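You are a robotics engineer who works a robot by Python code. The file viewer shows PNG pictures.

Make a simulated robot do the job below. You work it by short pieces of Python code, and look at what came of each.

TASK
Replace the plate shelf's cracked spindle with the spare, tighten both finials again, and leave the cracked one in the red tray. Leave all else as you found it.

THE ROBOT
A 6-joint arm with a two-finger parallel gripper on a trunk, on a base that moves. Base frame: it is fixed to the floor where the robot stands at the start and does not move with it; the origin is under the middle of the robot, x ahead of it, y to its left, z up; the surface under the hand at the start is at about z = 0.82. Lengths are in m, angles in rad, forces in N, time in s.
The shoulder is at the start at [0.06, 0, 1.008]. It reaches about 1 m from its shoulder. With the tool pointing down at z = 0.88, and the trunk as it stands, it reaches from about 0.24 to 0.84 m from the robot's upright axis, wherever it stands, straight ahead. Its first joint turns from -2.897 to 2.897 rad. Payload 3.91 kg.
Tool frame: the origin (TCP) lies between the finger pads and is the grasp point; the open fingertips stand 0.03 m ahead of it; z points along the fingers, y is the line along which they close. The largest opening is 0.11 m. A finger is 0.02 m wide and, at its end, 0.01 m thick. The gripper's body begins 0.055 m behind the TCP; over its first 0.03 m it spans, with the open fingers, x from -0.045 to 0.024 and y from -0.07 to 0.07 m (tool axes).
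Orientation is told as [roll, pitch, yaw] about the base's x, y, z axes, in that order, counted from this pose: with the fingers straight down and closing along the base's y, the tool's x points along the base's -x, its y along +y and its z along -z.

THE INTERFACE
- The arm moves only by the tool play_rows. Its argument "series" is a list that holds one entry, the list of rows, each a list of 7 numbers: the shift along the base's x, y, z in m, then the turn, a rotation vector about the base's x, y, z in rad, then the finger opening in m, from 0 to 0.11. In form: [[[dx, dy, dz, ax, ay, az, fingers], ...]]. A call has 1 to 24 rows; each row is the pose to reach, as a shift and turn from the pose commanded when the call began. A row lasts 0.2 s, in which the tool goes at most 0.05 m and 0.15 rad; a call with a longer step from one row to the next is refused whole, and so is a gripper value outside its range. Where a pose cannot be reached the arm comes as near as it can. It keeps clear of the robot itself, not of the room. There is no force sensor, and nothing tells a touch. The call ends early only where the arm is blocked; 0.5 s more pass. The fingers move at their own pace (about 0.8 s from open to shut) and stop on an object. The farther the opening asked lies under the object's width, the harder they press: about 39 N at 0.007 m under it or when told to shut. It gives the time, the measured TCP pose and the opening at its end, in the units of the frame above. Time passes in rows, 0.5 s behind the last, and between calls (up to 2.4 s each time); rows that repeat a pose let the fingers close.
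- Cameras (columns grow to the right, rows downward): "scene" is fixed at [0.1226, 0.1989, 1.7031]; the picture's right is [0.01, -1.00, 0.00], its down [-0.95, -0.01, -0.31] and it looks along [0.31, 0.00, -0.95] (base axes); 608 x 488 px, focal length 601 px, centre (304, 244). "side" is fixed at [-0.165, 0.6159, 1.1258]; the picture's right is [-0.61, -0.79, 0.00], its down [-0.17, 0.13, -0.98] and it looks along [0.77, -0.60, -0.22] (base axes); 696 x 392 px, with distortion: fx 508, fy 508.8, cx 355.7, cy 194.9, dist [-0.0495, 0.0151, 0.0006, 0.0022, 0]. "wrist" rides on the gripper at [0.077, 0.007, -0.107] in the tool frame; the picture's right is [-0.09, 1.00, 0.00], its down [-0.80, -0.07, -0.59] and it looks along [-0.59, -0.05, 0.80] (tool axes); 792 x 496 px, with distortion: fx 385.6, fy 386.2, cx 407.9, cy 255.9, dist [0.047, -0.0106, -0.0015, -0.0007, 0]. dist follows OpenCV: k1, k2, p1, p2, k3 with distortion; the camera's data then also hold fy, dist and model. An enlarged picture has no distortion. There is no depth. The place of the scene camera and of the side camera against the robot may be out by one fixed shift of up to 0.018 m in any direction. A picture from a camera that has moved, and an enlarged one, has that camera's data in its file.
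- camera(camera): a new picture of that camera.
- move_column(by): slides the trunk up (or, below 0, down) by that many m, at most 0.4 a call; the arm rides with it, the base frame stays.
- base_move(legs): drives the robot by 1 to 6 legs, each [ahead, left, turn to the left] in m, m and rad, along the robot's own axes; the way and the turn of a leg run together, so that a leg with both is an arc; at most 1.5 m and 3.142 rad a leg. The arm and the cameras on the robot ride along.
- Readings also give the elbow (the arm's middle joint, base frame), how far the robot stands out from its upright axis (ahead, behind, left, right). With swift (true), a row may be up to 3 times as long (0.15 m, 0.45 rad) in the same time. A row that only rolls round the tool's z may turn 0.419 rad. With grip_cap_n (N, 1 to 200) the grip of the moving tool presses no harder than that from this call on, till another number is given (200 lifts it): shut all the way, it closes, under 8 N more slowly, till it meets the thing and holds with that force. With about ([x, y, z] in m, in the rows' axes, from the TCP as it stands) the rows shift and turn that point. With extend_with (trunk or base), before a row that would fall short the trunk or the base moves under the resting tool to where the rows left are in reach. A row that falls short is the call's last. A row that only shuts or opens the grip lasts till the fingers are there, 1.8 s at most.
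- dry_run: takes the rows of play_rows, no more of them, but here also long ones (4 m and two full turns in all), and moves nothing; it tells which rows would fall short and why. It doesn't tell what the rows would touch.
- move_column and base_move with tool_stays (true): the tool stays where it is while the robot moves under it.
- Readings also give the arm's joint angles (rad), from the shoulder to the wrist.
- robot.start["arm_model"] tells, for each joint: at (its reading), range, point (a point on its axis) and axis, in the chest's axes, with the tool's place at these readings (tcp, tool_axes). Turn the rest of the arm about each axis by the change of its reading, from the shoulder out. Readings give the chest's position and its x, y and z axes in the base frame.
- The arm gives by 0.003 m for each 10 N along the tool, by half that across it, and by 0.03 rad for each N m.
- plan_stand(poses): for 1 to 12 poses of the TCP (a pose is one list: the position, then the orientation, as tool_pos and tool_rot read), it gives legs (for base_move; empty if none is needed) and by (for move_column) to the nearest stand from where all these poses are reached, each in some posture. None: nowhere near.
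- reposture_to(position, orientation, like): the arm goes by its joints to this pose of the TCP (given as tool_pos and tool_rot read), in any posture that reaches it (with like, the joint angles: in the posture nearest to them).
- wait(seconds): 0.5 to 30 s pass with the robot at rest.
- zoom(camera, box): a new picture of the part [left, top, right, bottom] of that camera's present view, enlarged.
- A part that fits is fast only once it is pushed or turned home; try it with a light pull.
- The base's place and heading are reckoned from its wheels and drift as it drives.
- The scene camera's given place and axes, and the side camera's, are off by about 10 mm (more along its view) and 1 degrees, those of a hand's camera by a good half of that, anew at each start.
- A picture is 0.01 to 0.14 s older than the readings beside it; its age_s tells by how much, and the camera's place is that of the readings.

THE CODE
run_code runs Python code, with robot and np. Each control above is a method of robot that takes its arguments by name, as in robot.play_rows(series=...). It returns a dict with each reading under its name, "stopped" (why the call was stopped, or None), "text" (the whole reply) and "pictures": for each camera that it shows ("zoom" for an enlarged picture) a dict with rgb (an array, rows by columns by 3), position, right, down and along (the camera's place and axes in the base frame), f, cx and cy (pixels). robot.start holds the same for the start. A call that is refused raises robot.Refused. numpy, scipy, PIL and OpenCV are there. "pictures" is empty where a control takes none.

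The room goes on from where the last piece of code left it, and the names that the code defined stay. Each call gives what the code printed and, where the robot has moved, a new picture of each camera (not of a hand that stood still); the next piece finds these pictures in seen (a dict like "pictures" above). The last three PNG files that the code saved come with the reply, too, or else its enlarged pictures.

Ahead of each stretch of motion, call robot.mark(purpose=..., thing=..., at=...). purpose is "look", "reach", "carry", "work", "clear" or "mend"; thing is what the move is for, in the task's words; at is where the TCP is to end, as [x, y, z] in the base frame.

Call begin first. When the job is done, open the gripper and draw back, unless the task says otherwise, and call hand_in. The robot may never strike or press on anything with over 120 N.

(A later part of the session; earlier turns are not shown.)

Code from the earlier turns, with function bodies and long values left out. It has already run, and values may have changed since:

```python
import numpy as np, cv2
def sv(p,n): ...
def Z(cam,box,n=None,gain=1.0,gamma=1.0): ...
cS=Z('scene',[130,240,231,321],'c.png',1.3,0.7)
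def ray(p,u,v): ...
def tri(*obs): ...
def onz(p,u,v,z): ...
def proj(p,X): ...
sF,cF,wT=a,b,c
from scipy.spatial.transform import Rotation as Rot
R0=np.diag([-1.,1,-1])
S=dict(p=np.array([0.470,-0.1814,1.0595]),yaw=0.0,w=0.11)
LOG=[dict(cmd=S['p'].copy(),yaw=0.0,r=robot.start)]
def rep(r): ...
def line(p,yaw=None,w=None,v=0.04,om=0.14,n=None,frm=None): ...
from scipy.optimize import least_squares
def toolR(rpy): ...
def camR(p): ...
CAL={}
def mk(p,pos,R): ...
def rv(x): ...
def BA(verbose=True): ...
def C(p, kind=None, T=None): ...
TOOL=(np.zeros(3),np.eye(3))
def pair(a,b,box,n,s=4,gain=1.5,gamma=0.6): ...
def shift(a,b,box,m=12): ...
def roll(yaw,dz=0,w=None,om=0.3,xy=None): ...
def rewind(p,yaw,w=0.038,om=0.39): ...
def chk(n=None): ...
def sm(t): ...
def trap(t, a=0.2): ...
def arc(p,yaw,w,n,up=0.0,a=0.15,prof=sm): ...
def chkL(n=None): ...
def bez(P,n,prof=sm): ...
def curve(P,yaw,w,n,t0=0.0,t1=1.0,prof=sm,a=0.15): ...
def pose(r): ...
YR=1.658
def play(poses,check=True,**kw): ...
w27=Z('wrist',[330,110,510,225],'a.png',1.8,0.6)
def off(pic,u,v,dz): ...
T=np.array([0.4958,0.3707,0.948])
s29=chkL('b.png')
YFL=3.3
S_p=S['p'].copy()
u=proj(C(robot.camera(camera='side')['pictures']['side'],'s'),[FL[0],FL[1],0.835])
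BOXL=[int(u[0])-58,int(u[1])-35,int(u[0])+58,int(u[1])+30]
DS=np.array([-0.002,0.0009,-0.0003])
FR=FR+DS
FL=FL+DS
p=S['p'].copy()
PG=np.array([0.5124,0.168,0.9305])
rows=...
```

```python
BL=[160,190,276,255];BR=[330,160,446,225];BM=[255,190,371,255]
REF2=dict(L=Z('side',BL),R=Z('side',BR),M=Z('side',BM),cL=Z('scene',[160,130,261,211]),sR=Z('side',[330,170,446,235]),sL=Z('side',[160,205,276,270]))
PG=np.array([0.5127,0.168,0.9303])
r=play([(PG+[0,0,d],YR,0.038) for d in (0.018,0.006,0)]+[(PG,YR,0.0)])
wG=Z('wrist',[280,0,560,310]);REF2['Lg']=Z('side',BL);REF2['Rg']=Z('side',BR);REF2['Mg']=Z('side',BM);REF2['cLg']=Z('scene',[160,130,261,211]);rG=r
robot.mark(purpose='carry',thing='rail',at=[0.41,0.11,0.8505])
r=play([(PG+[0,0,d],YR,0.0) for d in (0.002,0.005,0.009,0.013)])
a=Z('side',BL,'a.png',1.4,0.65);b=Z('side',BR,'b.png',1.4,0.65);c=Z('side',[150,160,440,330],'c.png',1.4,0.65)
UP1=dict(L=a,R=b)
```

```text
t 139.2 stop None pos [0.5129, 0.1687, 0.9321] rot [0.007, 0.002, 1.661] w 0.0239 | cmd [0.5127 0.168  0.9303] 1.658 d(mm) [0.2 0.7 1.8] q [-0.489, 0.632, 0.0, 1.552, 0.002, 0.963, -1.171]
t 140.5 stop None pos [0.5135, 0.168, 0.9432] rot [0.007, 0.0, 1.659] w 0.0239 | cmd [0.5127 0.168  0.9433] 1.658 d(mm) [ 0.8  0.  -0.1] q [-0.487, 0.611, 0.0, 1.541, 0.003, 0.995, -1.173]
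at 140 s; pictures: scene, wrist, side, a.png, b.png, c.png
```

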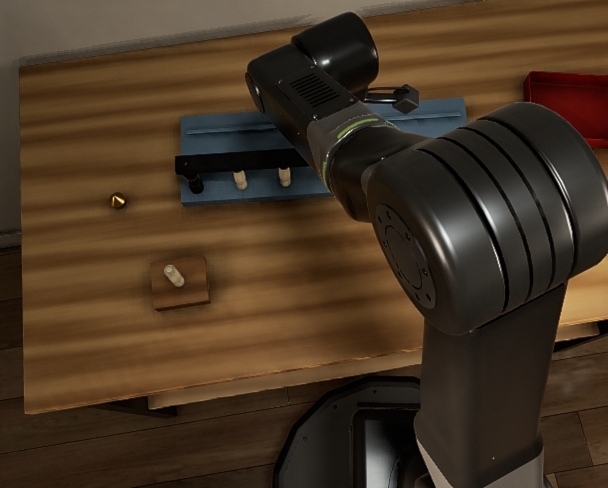

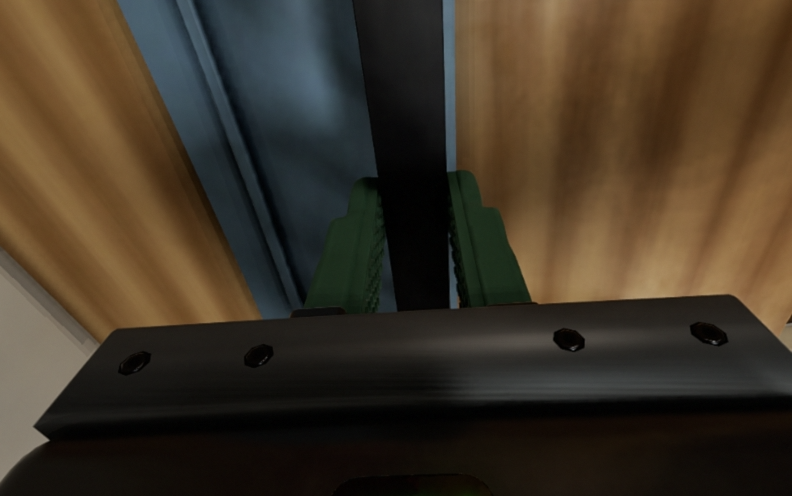

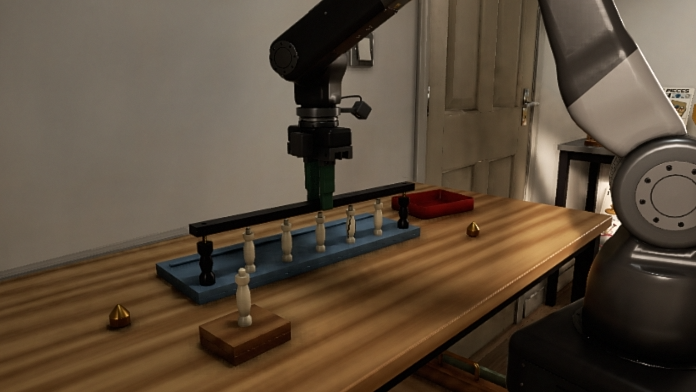

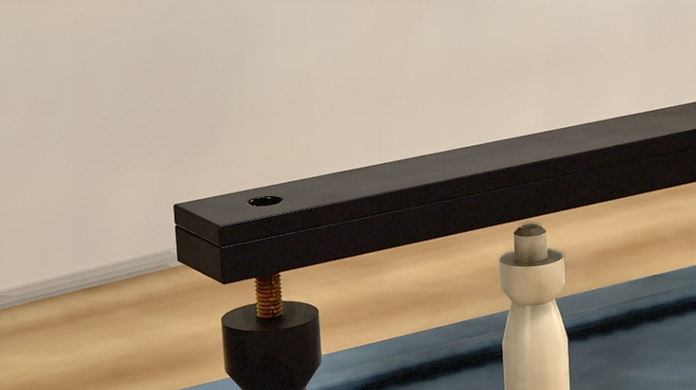

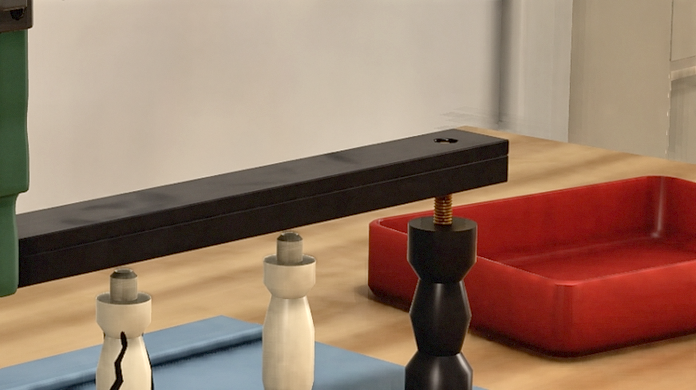

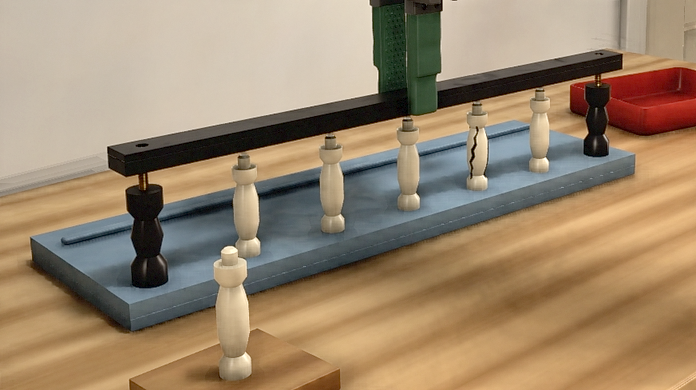

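```python
UP1['cL']=Z('scene',[160,130,261,211]);UP1['M']=Z('side',BM);UP1['w']=Z('wrist',[280,0,560,310])
PT=np.array([0.408,0.108,0.8503]);p=S['p'].copy()
rows=[(PG+[0,0,d],YR,0.0) for d in (0.018,0.024,0.031)]
S['p']=rows[-1][0]
rows+=curve([PG+[0,0,0.055],PG+[0,0,0.05],[PT[0],PT[1],0.99],[PT[0],PT[1],0.96],PT+[0,0,0.009]],YR,0.0,12,prof=lambda t:0.25*t+0.75*trap(t,0.35))
S['p']=p
rows+=[(PT+[0,0,0.004],YR,0.0),(PT+[0,0,0.001],YR,0.0),(PT,YR,0.0)]
for q in rows: print(q[0].round(3),end=' ')
r=play(rows)
sv0=robot.camera(camera='side')['pictures']['side'];cs=C(sv0,'s')
d=np.array([np.cos(YR),np.sin(YR),0])
for s_,n in ((1,'a.png'),(-1,'b.png'),(0,'c.png')):
    u=proj(cs,np.r_[PT[:2],0.83]+s_*0.2*d);print(u)
    Z('side',[int(u[0])-58,int(u[1])-35,int(u[0])+58,int(u[1])+30],n,1.5,0.65)
```

```text
[0.513 0.168 0.948] [0.513 0.168 0.954] [0.513 0.168 0.961] [0.512 0.168 0.968] [0.506 0.164 0.977] [0.491 0.156 0.98 ] [0.472 0.145 0.979] [0.45  0.132 0.973] [0.431 0.121 0.962] [0.417 0.113 0.942] [0.41  0.109 0.918] [0.408 0.108 0.896] [0.408 0.108 0.878] [0.408 0.108 0.866] [0.408 0.108 0.859] [0.408 0.108 0.854] [0.408 0.108 0.851] [0.408 0.108 0.85 ] t 144.4 stop None pos [0.4084, 0.1084, 0.8512] rot [0.007, 0.002, 1.659] w 0.0239 | cmd [0.408  0.108  0.8503] 1.658 d(mm) [0.4 0.4 0.9] q [-0.478, 0.618, 0.0, 1.958, 0.0, 0.572, -1.182]
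[284.16556934 303.73536794]
[464.08987102 240.37381183]
[388.87274381 266.97733307]
at 144 s; pictures: scene, wrist, side, a.png, b.png, c.png
```

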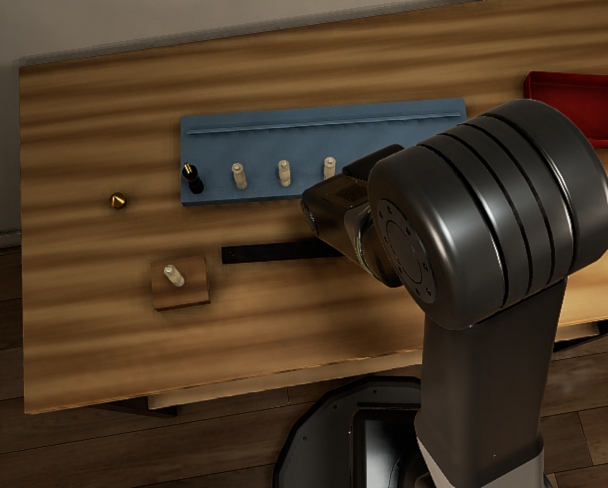

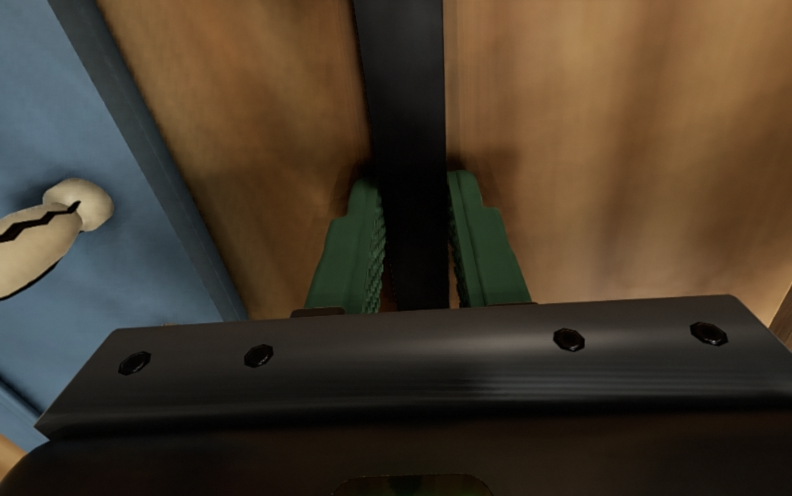

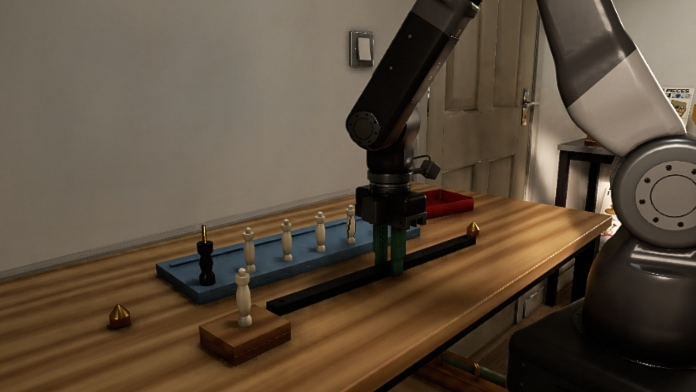

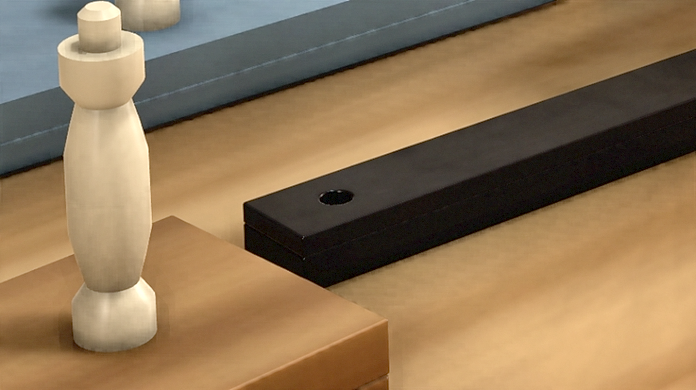

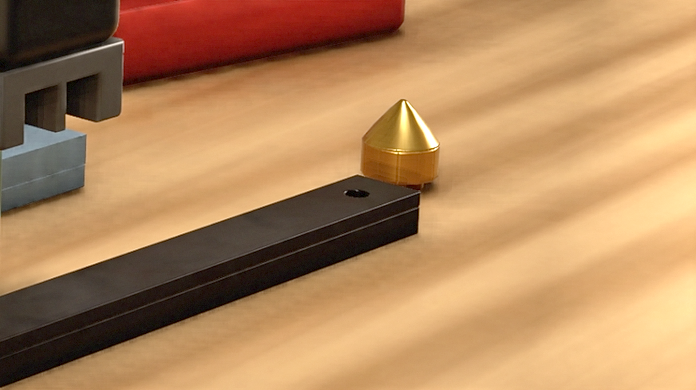

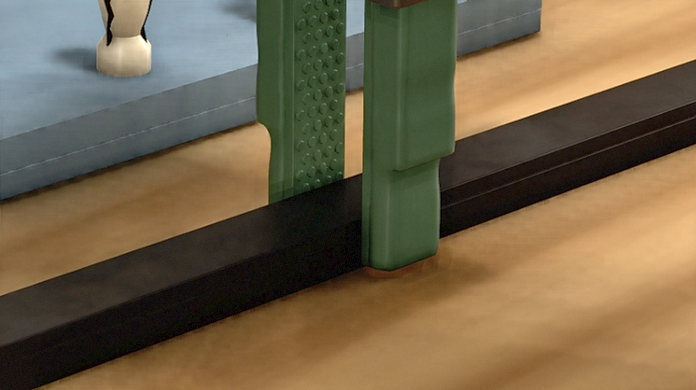

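```python
AM=robot.start['arm_model'];CH=np.array(robot.start['chest position'])
def FK(q):
    R=np.eye(3);t=np.zeros(3)
    for i in range(7):
        a=np.array(AM['axis'][i]);
        if np.linalg.norm(a)<0.5: continue
        Ri=rv(a/np.linalg.norm(a)*(q[i]-AM['at'][i]));pt=np.array(AM['point'][i])
        t=t+R@(pt-Ri@pt);R=R@Ri
    return CH+t+R@np.array(AM['tcp']),R@np.array(AM['tool_axes']).T
def IK(p,R,q0):
    idx=[0,1,3,4,5,6]
    def f(x):
        q=np.zeros(7);q[idx]=x;pp,RR=FK(q);return np.r_[pp-p,0.2*Rot.from_matrix(RR@R.T).as_rotvec(),1e-4*(x-np.array(q0)[idx])]
    s=least_squares(f,np.array(q0)[idx]);q=np.zeros(7);q[idx]=s.x;return q
print(FK(r['joint angles'])[0],r['tool_pos'])
ccT=C(cF,'c');cwT=C(wT,'w',CAL['T'][0])
print('tray rim corners',tri((ccT,263,47),(cwT,676,417)),tri((ccT,270,333),(cwT,694,142)))
for z in (0.851,): print([onz(cwT,u,v,z) for u,v in ((190,150),(694,142),(676,417),(247,423))])
print('bottom',[onz(cwT,u,v,0.82) for u,v in ((215,100),(682,96))])
cs=C(UP1['R'],'s');print('cracked by side, peg top',onz(cs,123,272,0.907))
sp=Z('side',[222,262,270,332],'a.png',1.4,0.7);sc=Z('side',[325,195,375,250],'b.png',1.4,0.7);cc=Z('scene',[225,145,345,200],'c.png',1.4,0.7)
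```

```text
[0.40819616 0.10666436 0.8518253 ] [0.4084, 0.1084, 0.8512]
tray rim corners (array([ 0.7   , -0.1557,  0.8563]), [0.0004, 0.0004]) (array([ 0.5858, -0.148 ,  0.8542]), [0.0004, 0.0004])
[array([ 0.5781, -0.3026,  0.851 ]), array([ 0.5882, -0.1477,  0.851 ]), array([ 0.7047, -0.1552,  0.851 ]), array([ 0.6948, -0.3126,  0.851 ])]
bottom [array([ 0.5779, -0.3018,  0.82  ]), array([ 0.5893, -0.1486,  0.82  ])]
cracked by side, peg top [0.5168 0.1019 0.907 ]
at 144 s; pictures: a.png, b.png, c.png
```

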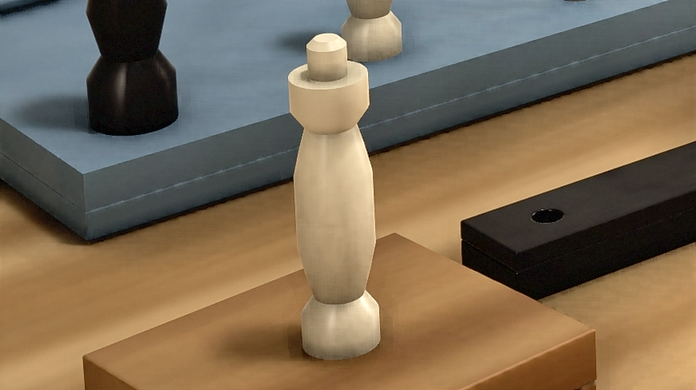

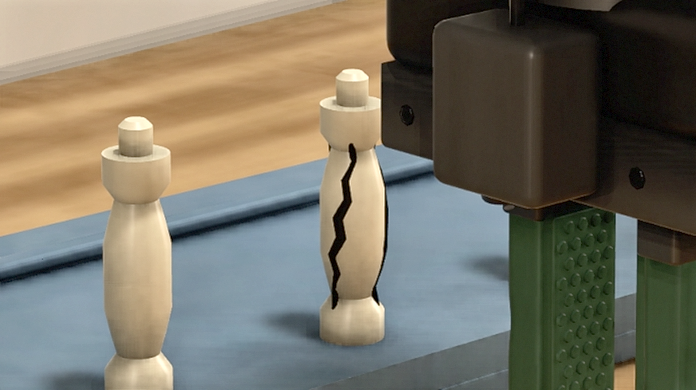

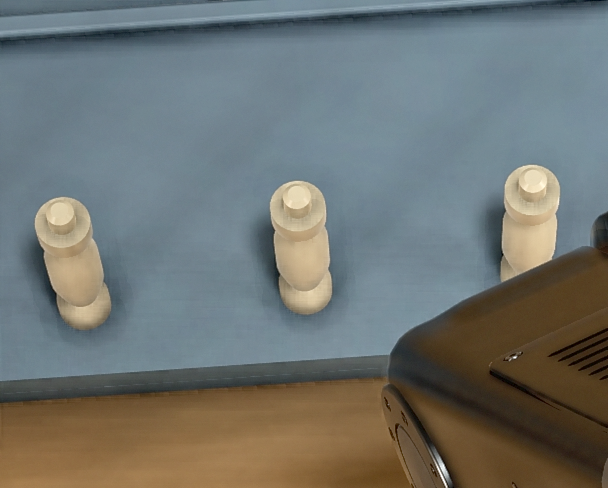

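```python
X3=tri((C(cc,'c'),532,181),(C(sc,'s'),135,121));print('spindle3 top',X3)
z3_=X3[0][2]
X1=onz(C(cc,'c'),61,213,z3_);X2=onz(C(cc,'c'),297,197,z3_);print(X1,X2,onz(C(cc,'c'),532,181,z3_))
print('cracked',X3[0]+(X3[0]-X1)/2,onz(C(sc,'s'),351,73,z3_))
def RT(yaw,pitch=0.0): return Rot.from_euler('xyz',[0,pitch,yaw]).as_matrix()@R0
S['pitch']=0.0
def play(poses,check=True,**kw):
    rows=[]
    for q in poses:
        p,y,w=q[:3];pt=q[3] if len(q)>3 else 0.0
        if pt==0 and S['pitch']==0: v=np.array([0,0,y-S['yaw']])
        else:
            v=Rot.from_matrix(RT(y,pt)@RT(S['yaw'],S['pitch']).T).as_rotvec();assert abs(y-S['yaw'])<3
        rows.append([float(x) for x in [*(np.array(p)-S['p']),*v,w]])
    if check:
        t=robot.dry_run(series=[rows])['text']
        if 'every row is in reach' not in t: raise RuntimeError(t)
    r=robot.play_rows(series=[rows],**kw)
    q=poses[-1];S['p']=np.array(q[0],float);S['yaw']=q[1];S['w']=q[2];S['pitch']=q[3] if len(q)>3 else 0.0
    LOG.append(dict(cmd=S['p'].copy(),yaw=S['yaw'],pitch=S['pitch'],r=r));rep(r)
    if r['stopped'] or 'out of reach' in r['text']:
        print(r['text']);raise RuntimeError('short')
    return r
def curve2(P,yaw,pitch,w,n,t0=0.0,t1=1.0,prof=sm,a=0.15):
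    pts=bez([S['p']]+list(P),n,prof);y0=S['yaw'];p0=S['pitch'];out=[]
    for k,q in enumerate(pts):
        s=trap(min(1,max(0,((k+1)/n-t0)/(t1-t0))),a)
        out.append((q,y0+(yaw-y0)*s,w,p0+(pitch-p0)*s))
    return out
q0=r['joint angles']
B=np.array([0.5189,0.100,0.870])
for nm,pp,yw,pt in (('grip',B,0.33,0.7),('lift',B+[0,0,0.09],0.33,0.7),('tray',np.array([0.641,-0.229,0.838]),-0.26,-0.61),('trayup',np.array([0.641,-0.229,0.93]),-0.26,-0.61)):
    R=RT(yw,pt);print(nm,IK(pp-0.019*R[:,2],R,[-yw,0.7,0,1.4,0,1.0+pt,0]).round(2))
```

```text
spindle3 top (array([0.5128, 0.1676, 0.9065]), [0.0, 0.0])
[0.5009 0.3013 0.9065] [0.5068 0.2344 0.9065] [0.5127 0.1676 0.9065]
cracked [0.51875 0.10075 0.9065 ] [0.5188 0.1006 0.9065]
grip [-0.35  1.    0.    1.15  0.01  1.69  0.01]
lift [-0.35  0.88  0.    1.1   0.01  1.86  0.02]
tray [ 0.27  0.86  0.    1.55  0.07  0.12 -0.08]
trayup [ 0.27  0.69  0.    1.52  0.03  0.32 -0.04]
at 144 s; pictures: none, as the robot has not moved
```

```python
robot.mark(purpose='clear',thing='rail',at=[0.408,0.108,0.89])
p=S['p'].copy()
r=play([(p,YR,0.04)])
wT1=Z('wrist',[280,0,560,310])
robot.mark(purpose='reach',thing='cracked spindle',at=[0.531,0.105,0.884])
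B=np.array([0.5188,0.1007,0.870]);YC,PC=0.35,0.75
G=B-0.019*RT(YC,PC)[:,2];print(G)
rows=curve2([p+[0,0,0.11],p+[0,0,0.14],G+[-0.02,0,0.12],G+[0,0,0.10],G+[0,0,0.062]],YC,PC,0.04,15,t0=0.14,t1=1.0,prof=lambda t:trap(t,0.25),a=0.12)
for q in rows: print(q[0].round(3),round(q[1],2),round(q[3],2),end=' | ')
r=play(rows)
w33=Z('wrist',[300,60,540,260],'a.png',1.6,0.65)
s33=Z('side',[290,150,430,255],'b.png',1.4,0.7)
```

```text
t 145.2 stop None pos [0.4083, 0.1069, 0.8496] rot [0.001, 0.004, 1.66] w 0.0396 | cmd [0.408  0.108  0.8503] 1.658 d(mm) [ 0.3 -1.1 -0.7] q [-0.48, 0.618, 0.0, 1.963, -0.003, 0.562, -1.176]
[0.53096594 0.10514092 0.88390209]
[0.408 0.108 0.853] 1.66 0.0 | [0.408 0.108 0.862] 1.66 0.0 | [0.408 0.108 0.877] 1.63 0.02 | [0.409 0.108 0.897] 1.53 0.07 | [0.411 0.108 0.919] 1.41 0.14 | [0.417 0.108 0.941] 1.3 0.21 | [0.427 0.107 0.96 ] 1.18 0.27 | [0.444 0.107 0.975] 1.07 0.34 | [0.464 0.107 0.983] 0.95 0.4 | [0.486 0.106 0.986] 0.84 0.47 | [0.508 0.106 0.983] 0.72 0.54 | [0.524 0.105 0.971] 0.61 0.6 | [0.53  0.105 0.958] 0.49 0.67 | [0.531 0.105 0.949] 0.39 0.73 | [0.531 0.105 0.946] 0.35 0.75 | t 148.7 stop None pos [0.5319, 0.1052, 0.9455] rot [0.004, 0.756, 0.353] w 0.0396 | cmd [0.531  0.1051 0.9459] 0.35 d(mm) [ 0.9  0.1 -0.4] q [-0.353, 0.942, 0.0, 1.093, 0.005, 1.862, 0.002]
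at 149 s; pictures: scene, wrist, side, a.png, b.png
```

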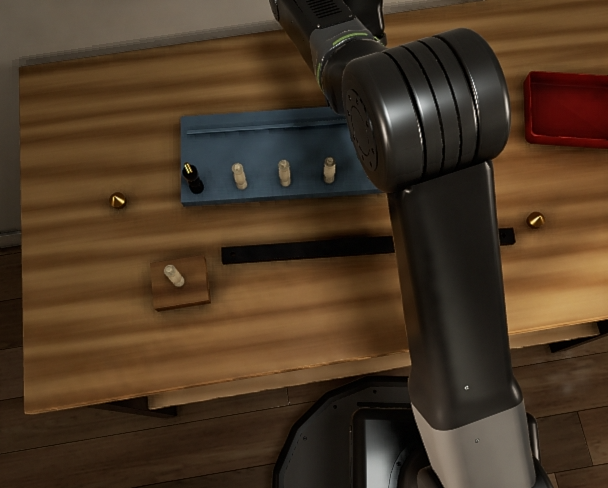

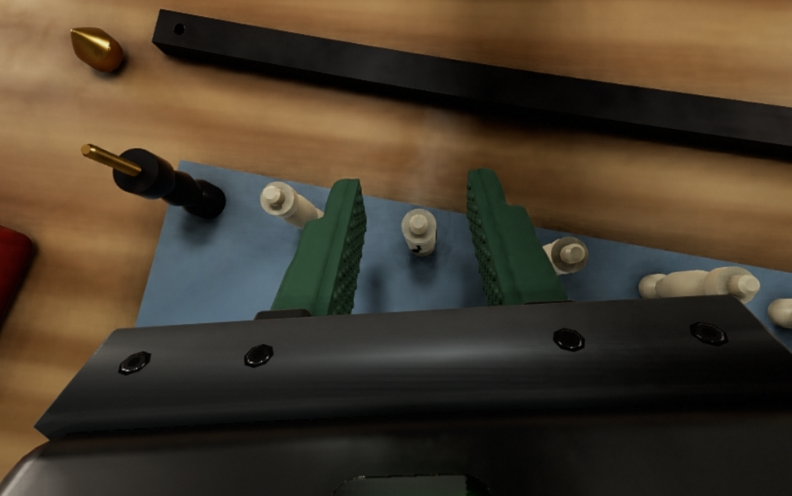

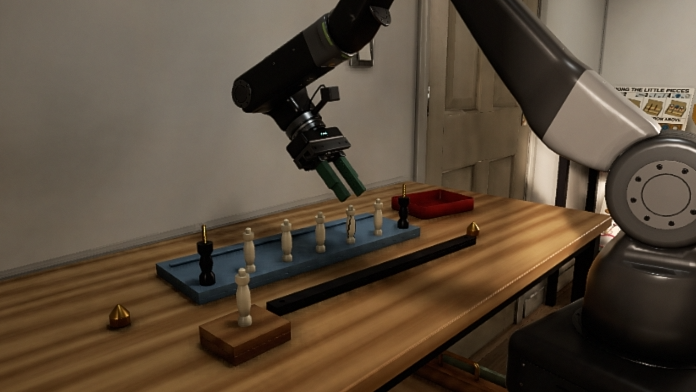

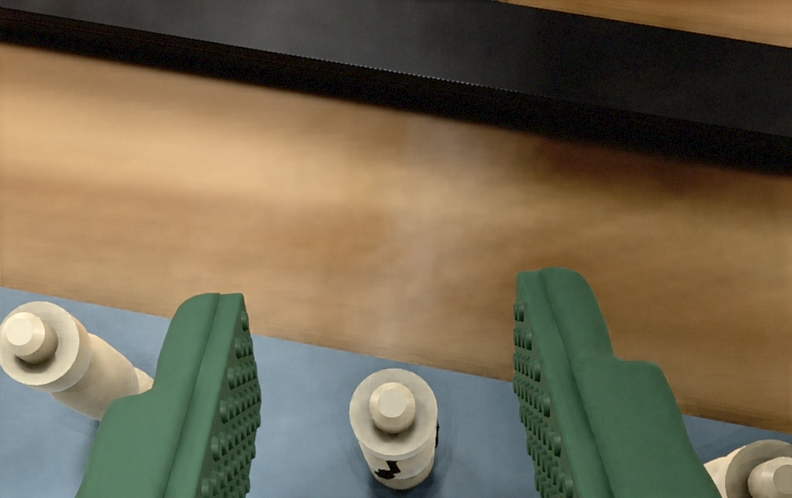

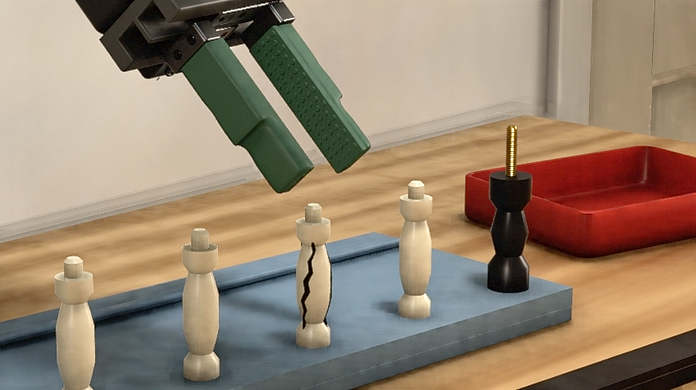

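```python
cw=C(w33,'w',pose(r));V33=r
Xc=onz(cw,392,402,0.9065);print('cracked',Xc,'fifth',onz(cw,22,332,0.9065),'tool',r['tool_pos'])
w33L=Z('wrist',[60,0,260,230]);w33R=Z('wrist',[530,220,792,340])
d=np.r_[(Xc[:2]-np.array(r['tool_pos'][:2]))-(B[:2]-G[:2]),0];print(d)
G2=G+0.5*(d+np.r_[np.array(r['tool_pos'][:2])-S['p'][:2],0])+0.5*d*0
print(G2)
r=play([(G2+[0,0,h],YC,0.036,PC) for h in (0.052,0.034,0.016,0.004,0)]+[(G2,YC,0.0,PC)])
w34=Z('wrist',[300,120,540,320],'a.png',1.6,0.65);rC=r
robot.mark(purpose='carry',thing='cracked spindle',at=[0.632,-0.227,0.853])
r=play([(G2+[0,0,h],YC,0.0,PC) for h in (0.002,0.006,0.011,0.017)])
s35=Z('side',[290,170,430,260],'b.png',1.4,0.7)
w35=Z('wrist',[300,120,540,320],'c.png',1.6,0.65)
```

```text
cracked [0.5184 0.1008 0.9065] fifth [0.5244 0.0338 0.9065] tool [0.5319, 0.1052, 0.9455]
[-1.33405583e-03  4.09162895e-05  0.00000000e+00]
[0.53076594 0.10519092 0.88390209]
t 150.7 stop None pos [0.5298, 0.1037, 0.8833] rot [-0.001, 0.752, 0.347] w 0.0145 | cmd [0.5308 0.1052 0.8839] 0.35 d(mm) [-1.  -1.5 -0.6] q [-0.353, 1.028, 0.0, 1.124, 0.002, 1.742, 0.003]
t 152.0 stop None pos [0.5315, 0.106, 0.9008] rot [-0.001, 0.752, 0.347] w 0.0145 | cmd [0.5308 0.1052 0.9009] 0.35 d(mm) [ 0.7  0.8 -0.1] q [-0.354, 1.002, 0.0, 1.117, 0.003, 1.773, 0.005]
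at 152 s; pictures: scene, wrist, side, a.png, b.png, c.png
```

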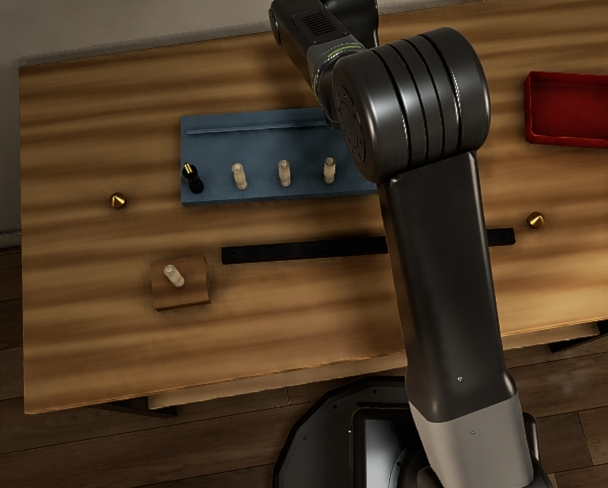

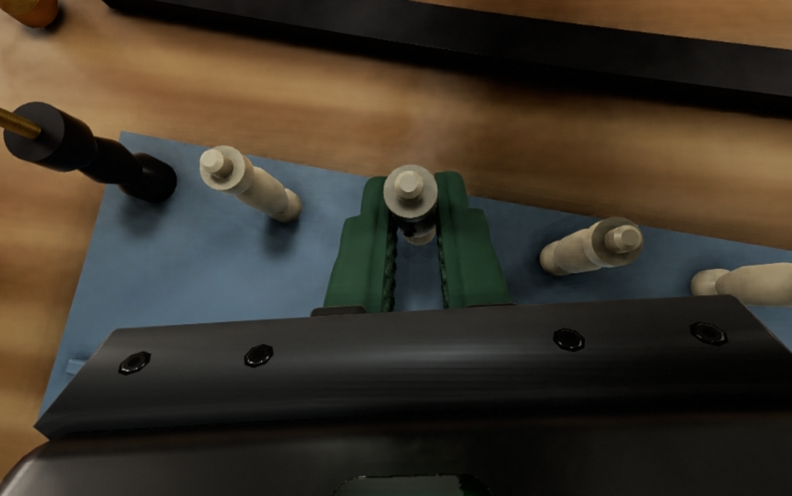

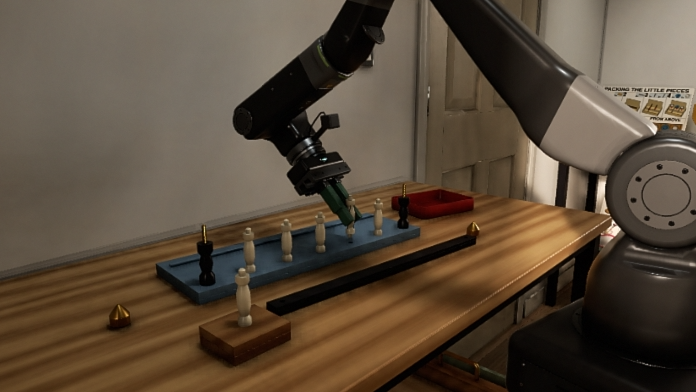

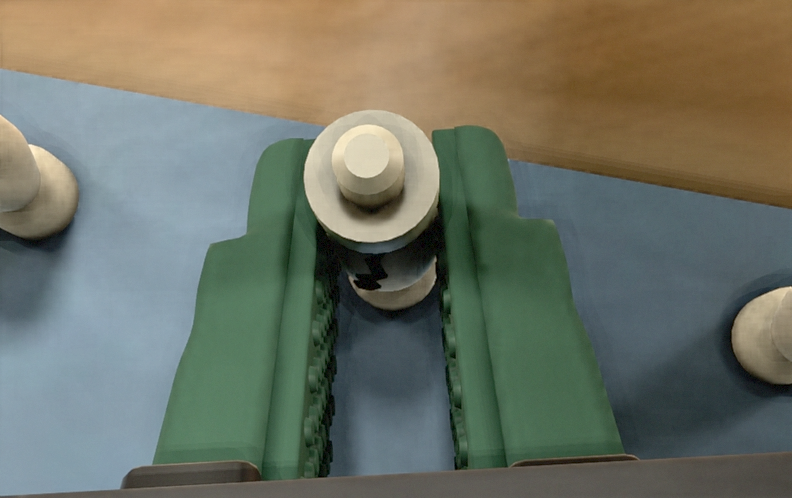

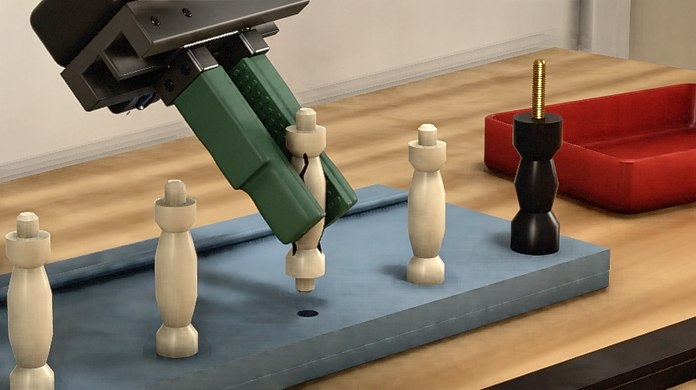

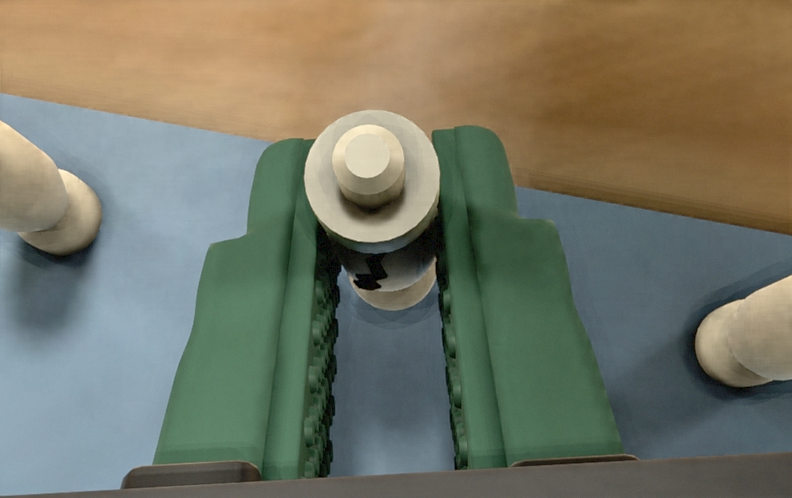

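```python
YT,PTr=-0.27,-0.55
BT=np.array([0.641,-0.229,0.8412]);GT=BT-0.019*RT(YT,PTr)[:,2];print(GT)
p=S['p'].copy()
rows=curve2([p+[0,0,0.09],p+[0.03,-0.02,0.12],[0.61,-0.10,1.02],GT+[0,0,0.16],GT+[0,0,0.12],GT+[0,0,0.01]],YT,PTr,0.0,18,t0=0.05,t1=0.88,prof=lambda t:trap(t,0.3),a=0.15)
rows+=[(GT+[0,0,0.004],YT,0.0,PTr),(GT,YT,0.0,PTr)]
q=r['joint angles']
for x in rows:
    q=IK(x[0],RT(x[1],x[3]),q);print(x[0].round(3),round(x[1],2),round(x[3],2),q.round(2))
```

```text
[ 0.63142874 -0.22635107  0.85739797]
[0.531 0.105 0.905] 0.35 0.75 [-0.35  1.    0.    1.11  0.    1.78  0.  ]
[0.531 0.105 0.916] 0.34 0.72 [-0.35  0.97  0.    1.12  0.01  1.77  0.01]
[0.533 0.103 0.934] 0.3 0.65 [-0.34  0.91  0.    1.15  0.02  1.73  0.03]
[0.538 0.095 0.958] 0.25 0.55 [-0.32  0.84  0.    1.17  0.03  1.68  0.06]
[0.548 0.073 0.981] 0.2 0.44 [-0.27  0.77  0.    1.19  0.03  1.63  0.06]
[0.561 0.04  0.996] 0.16 0.34 [-0.2   0.73  0.    1.2   0.02  1.56  0.04]
[0.574 0.003 1.004] 0.11 0.24 [-0.13  0.69  0.    1.22  0.01  1.47  0.02]
[ 0.585 -0.035  1.008] 0.06 0.14 [-0.06  0.67  0.    1.24  0.    1.37 -0.  ]
[ 0.596 -0.073  1.009] 0.01 0.04 [ 0.02  0.65  0.    1.26 -0.    1.27 -0.02]
[ 0.606 -0.112  1.006] -0.04 -0.07 [ 0.09  0.65  0.    1.28  0.    1.15 -0.05]
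[ 0.615 -0.15   0.999] -0.09 -0.17 [ 0.15  0.65  0.    1.3   0.01  1.03 -0.07]
[ 0.623 -0.186  0.985] -0.14 -0.27 [ 0.22  0.67  0.    1.32  0.03  0.88 -0.09]
[ 0.629 -0.214  0.958] -0.19 -0.37 [ 0.26  0.7   0.    1.37  0.04  0.7  -0.1 ]
[ 0.631 -0.224  0.926] -0.23 -0.47 [ 0.27  0.74  0.    1.45  0.04  0.48 -0.07]
[ 0.631 -0.226  0.901] -0.26 -0.53 [ 0.27  0.78  0.    1.5   0.02  0.33 -0.02]
[ 0.631 -0.226  0.882] -0.27 -0.55 [ 0.27  0.81  0.    1.52  0.    0.26 -0.  ]
[ 0.631 -0.226  0.871] -0.27 -0.55 [ 0.27  0.83  0.    1.52  0.    0.24 -0.  ]
[ 0.631 -0.226  0.867] -0.27 -0.55 [ 0.27  0.84  0.    1.52  0.    0.23 -0.  ]
[ 0.631 -0.226  0.861] -0.27 -0.55 [ 0.27  0.85  0.    1.52  0.    0.22 -0.01]
[ 0.631 -0.226  0.857] -0.27 -0.55 [ 0.27  0.86  0.    1.53  0.    0.21 -0.01]
at 152 s; pictures: none, as the robot has not moved
```

```python
r=play(rows)
w36=Z('wrist',[260,100,580,320],'a.png',1.8,0.6)
s36=Z('side',[385,165,501,230],'b.png',1.4,0.7)
```

```text
t 157.1 stop None pos [0.6313, -0.226, 0.857] rot [0.003, -0.545, -0.268] w 0.0144 | cmd [ 0.6314 -0.2264  0.8574] -0.27 d(mm) [-0.1  0.4 -0.4] q [0.272, 0.852, 0.0, 1.522, 0.019, 0.223, -0.021]
at 157 s; pictures: scene, wrist, side, a.png, b.png
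```

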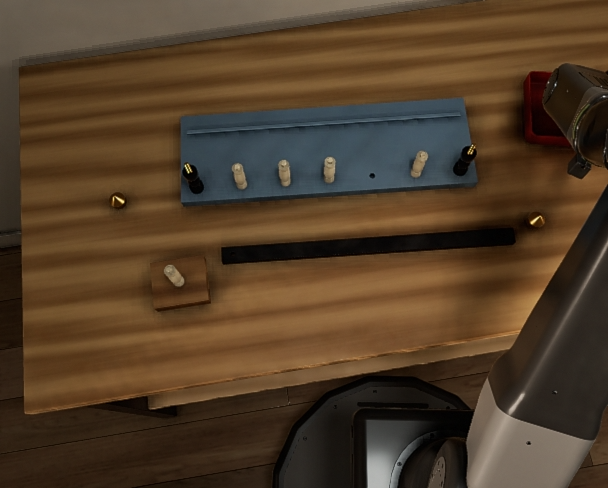

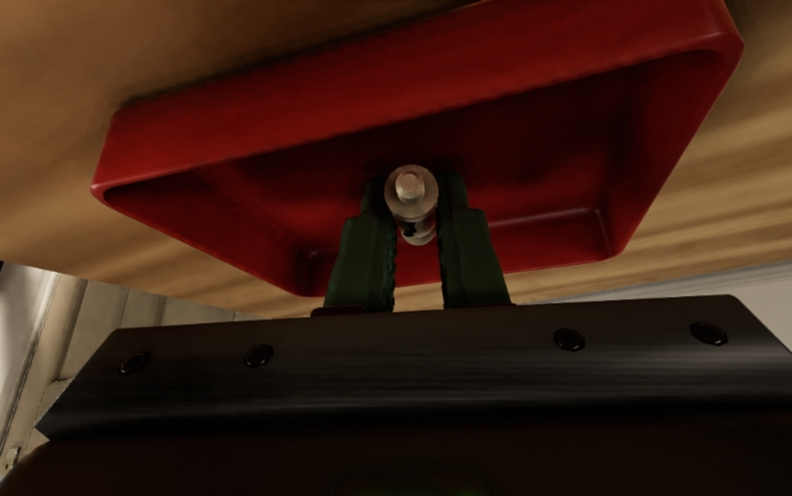

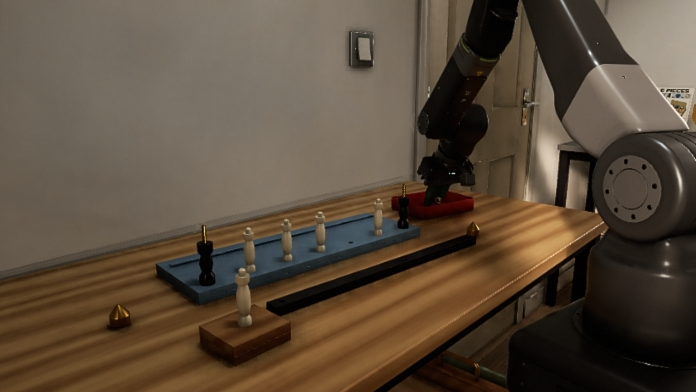

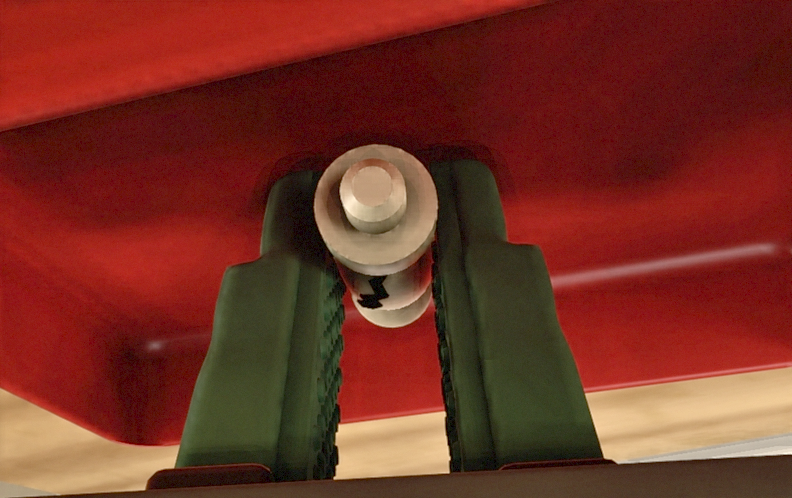

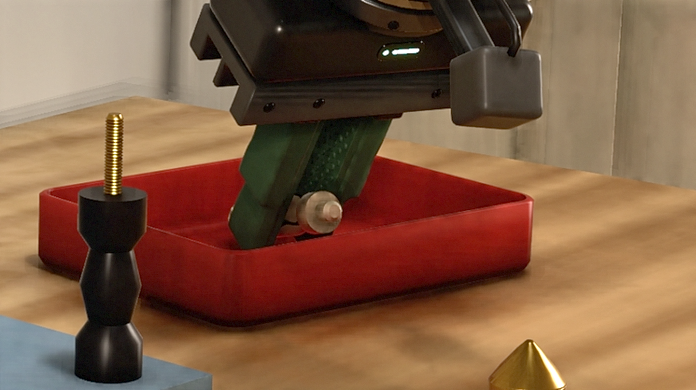

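```python
cM=Z('scene',[320,125,421,206],'a.png',1.3,0.7)
sM=Z('side',[295,195,411,260],'b.png',1.3,0.7)
cRb=Z('scene',[400,115,501,196],'c.png',1.3,0.7)
cLb=Z('scene',[160,130,261,211]);sLb=Z('side',BL);sRb=Z('side',BR);cSb=Z('scene',[130,240,231,321])
print(shift(cS,cSb,(190,135,340,290)))
```

```text
(0.02, 0.0, 0.999)
at 157 s; pictures: a.png, b.png, c.png
```

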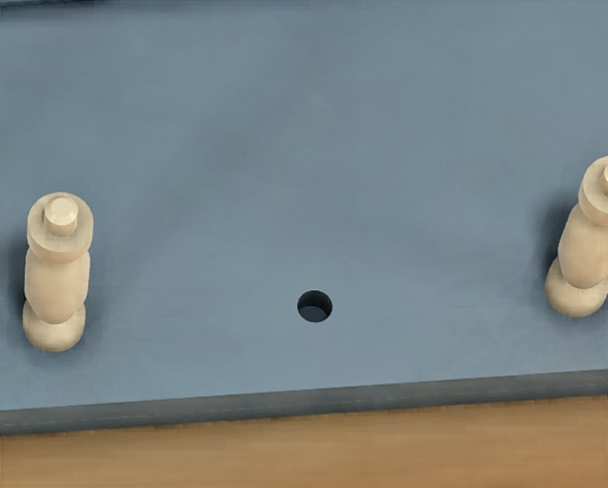

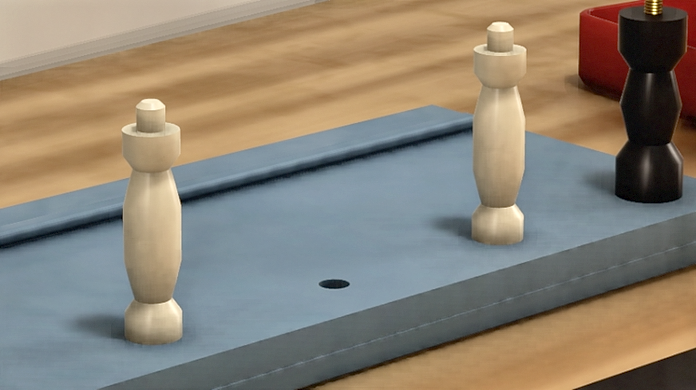

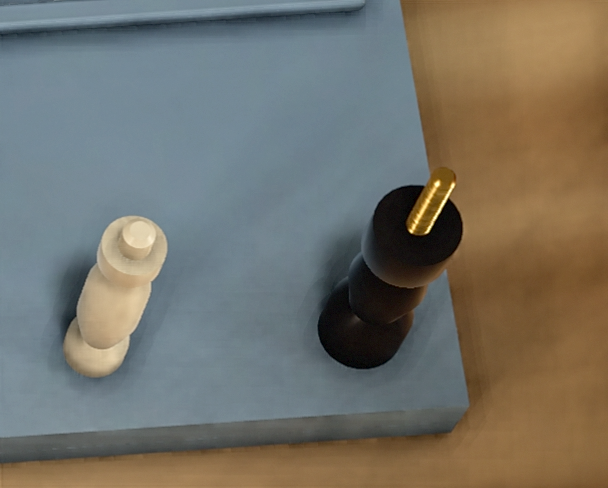

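```python
SOCK=tri((C(cM,'c'),314.5,306),(C(sM,'s'),334,284));print('socket',SOCK)
robot.mark(purpose='clear',thing='cracked spindle',at=[0.62,-0.22,0.92])
p=S['p'].copy()
r=play([(p,YT,0.034,PTr)])
w37=Z('wrist',[260,100,580,320],'a.png',1.8,0.6)
robot.mark(purpose='reach',thing='spare spindle',at=[0.3445,0.386,0.894])
SP=np.array([0.3445,0.386,0.894])
rows=curve2([p+[-0.03,0.008,0.15],p+[-0.04,0.01,0.2],[0.48,0.1,1.03],[SP[0],SP[1],1.05],[SP[0],SP[1],1.04],[SP[0],SP[1],0.955]],YR,0.0,0.036,23,t0=0.13,t1=0.97,prof=lambda t:trap(t,0.22),a=0.15)
q=r['joint angles']
for x in rows:
    q=IK(x[0],RT(x[1],x[3]),q);print(x[0].round(3),round(x[1],2),round(x[3],2),q.round(2))
```

```text
socket (array([0.5194, 0.0997, 0.8392]), [0.0002, 0.0002])
t 157.9 stop None pos [0.6309, -0.2265, 0.857] rot [0.005, -0.55, -0.27] w 0.0347 | cmd [ 0.6314 -0.2264  0.8574] -0.27 d(mm) [-0.5 -0.1 -0.4] q [0.274, 0.852, 0.0, 1.525, 0.035, 0.215, -0.038]
[ 0.631 -0.226  0.862] -0.27 -0.55 [ 0.27  0.85  0.    1.53  0.    0.22 -0.01]
[ 0.628 -0.225  0.875] -0.27 -0.55 [ 0.27  0.82  0.    1.53  0.    0.24 -0.  ]
[ 0.623 -0.224  0.897] -0.27 -0.55 [ 0.27  0.77  0.    1.54  0.    0.28 -0.  ]
[ 0.616 -0.219  0.927] -0.25 -0.54 [ 0.27  0.7   0.    1.55  0.03  0.35 -0.05]
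[ 0.604 -0.203  0.963] -0.19 -0.53 [ 0.26  0.62  0.    1.55  0.08  0.45 -0.13]
[ 0.587 -0.172  0.991] -0.09 -0.5 [ 0.22  0.53  0.    1.58  0.13  0.55 -0.23]
[ 0.569 -0.134  1.008] 0.03 -0.46 [ 0.17  0.46  0.    1.61  0.15  0.62 -0.3 ]
[ 0.551 -0.093  1.019] 0.15 -0.43 [ 0.1   0.4   0.    1.64  0.16  0.68 -0.36]
[ 0.533 -0.052  1.026] 0.27 -0.4 [ 0.02  0.35  0.    1.68  0.16  0.74 -0.39]
[ 0.515 -0.01   1.03 ] 0.38 -0.36 [-0.07  0.31  0.    1.71  0.16  0.78 -0.41]
[0.497 0.032 1.033] 0.5 -0.33 [-0.17  0.29  0.    1.73  0.14  0.82 -0.41]
[0.48  0.074 1.036] 0.62 -0.3 [-0.28  0.27  0.    1.74  0.13  0.86 -0.41]
[0.462 0.116 1.037] 0.74 -0.26 [-0.39  0.26  0.    1.74  0.11  0.9  -0.4 ]
[0.444 0.158 1.037] 0.85 -0.23 [-0.51  0.26  0.    1.73  0.1   0.93 -0.39]
[0.426 0.2   1.037] 0.97 -0.2 [-0.62  0.28  0.    1.71  0.08  0.97 -0.39]
[0.408 0.242 1.035] 1.09 -0.16 [-0.73  0.31  0.    1.68  0.07  1.   -0.39]
[0.39  0.284 1.033] 1.2 -0.13 [-0.84  0.35  0.    1.64  0.05  1.04 -0.39]
[0.372 0.325 1.027] 1.32 -0.1 [-0.93  0.4   0.    1.59  0.04  1.07 -0.41]
[0.356 0.361 1.016] 1.44 -0.06 [-1.01  0.46  0.    1.54  0.03  1.09 -0.44]
[0.347 0.381 0.995] 1.55 -0.03 [-1.06  0.51  0.    1.52  0.02  1.08 -0.5 ]
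[0.345 0.386 0.973] 1.62 -0.01 [-1.07  0.56  0.    1.53  0.01  1.05 -0.56]
[0.345 0.386 0.96 ] 1.66 -0.0 [-1.07  0.58  0.    1.54  0.    1.02 -0.58]
[0.344 0.386 0.955] 1.66 0.0 [-1.07  0.59  0.    1.54  0.    1.01 -0.59]
at 158 s; pictures: scene, wrist, side, a.png
```

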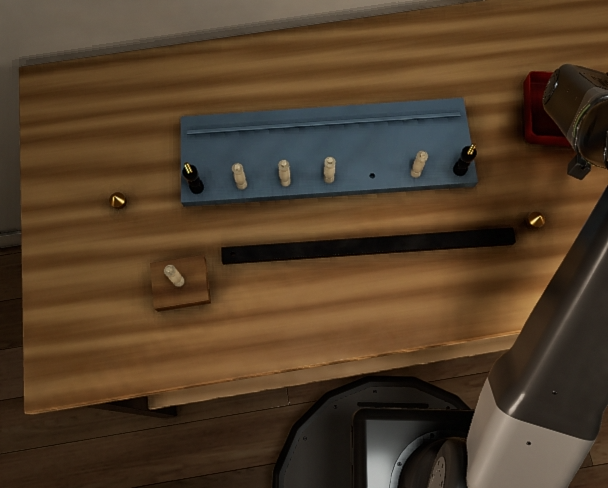

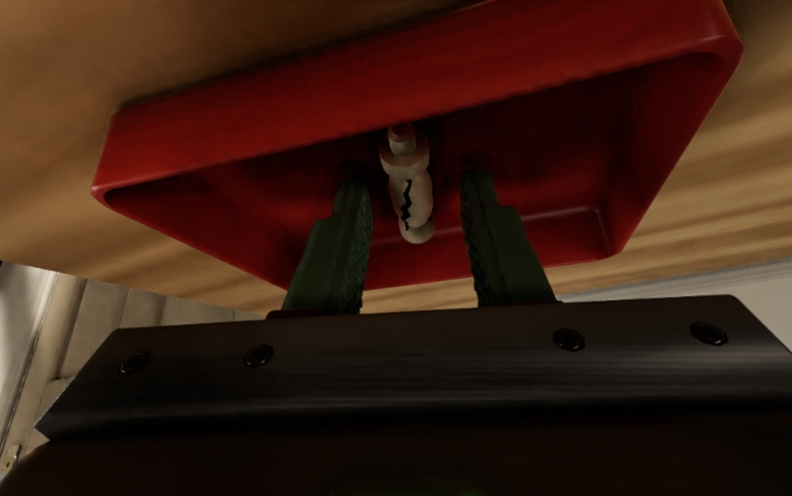

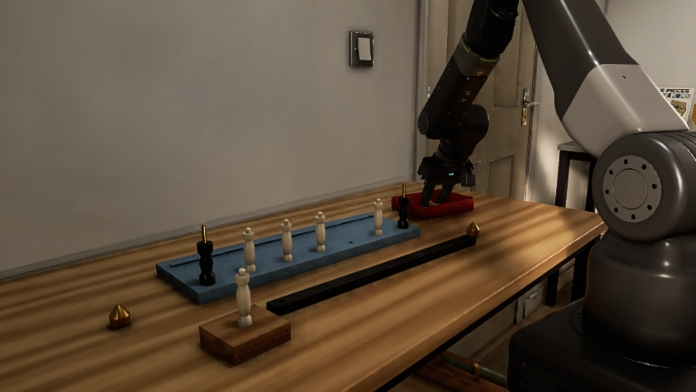

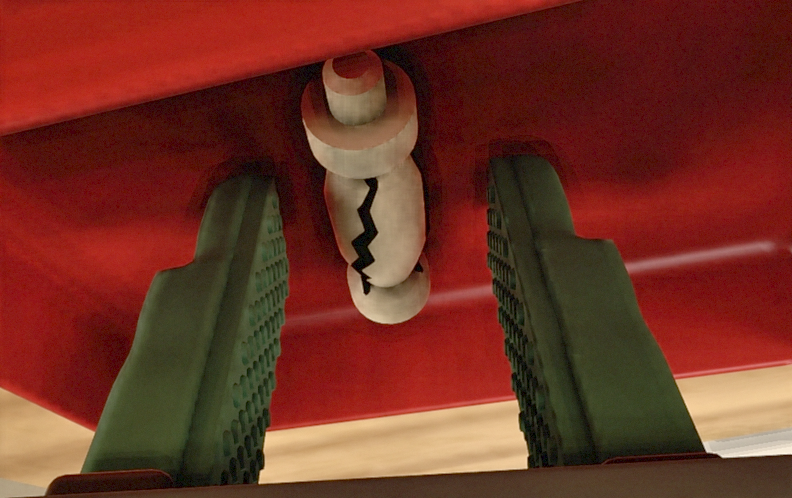

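```python
r=play(rows)
w38=Z('wrist',[330,80,510,195],'a.png',1.6,0.65)
print(proj(C(w38,'w',TOOL),[0,0,0.955-0.9111]))
s38=Z('side',[185,225,330,335],'b.png',1.4,0.7)
```

```text
t 163.7 stop None pos [0.343, 0.3849, 0.9565] rot [0.006, -0.001, 1.661] w 0.0365 | cmd [0.3445 0.386  0.955 ] 1.658 d(mm) [-1.5 -1.1  1.5] q [-1.07, 0.581, 0.0, 1.546, 0.005, 1.016, -0.593]
[372.83654527 437.81730545]
at 164 s; pictures: scene, wrist, side, a.png, b.png
```

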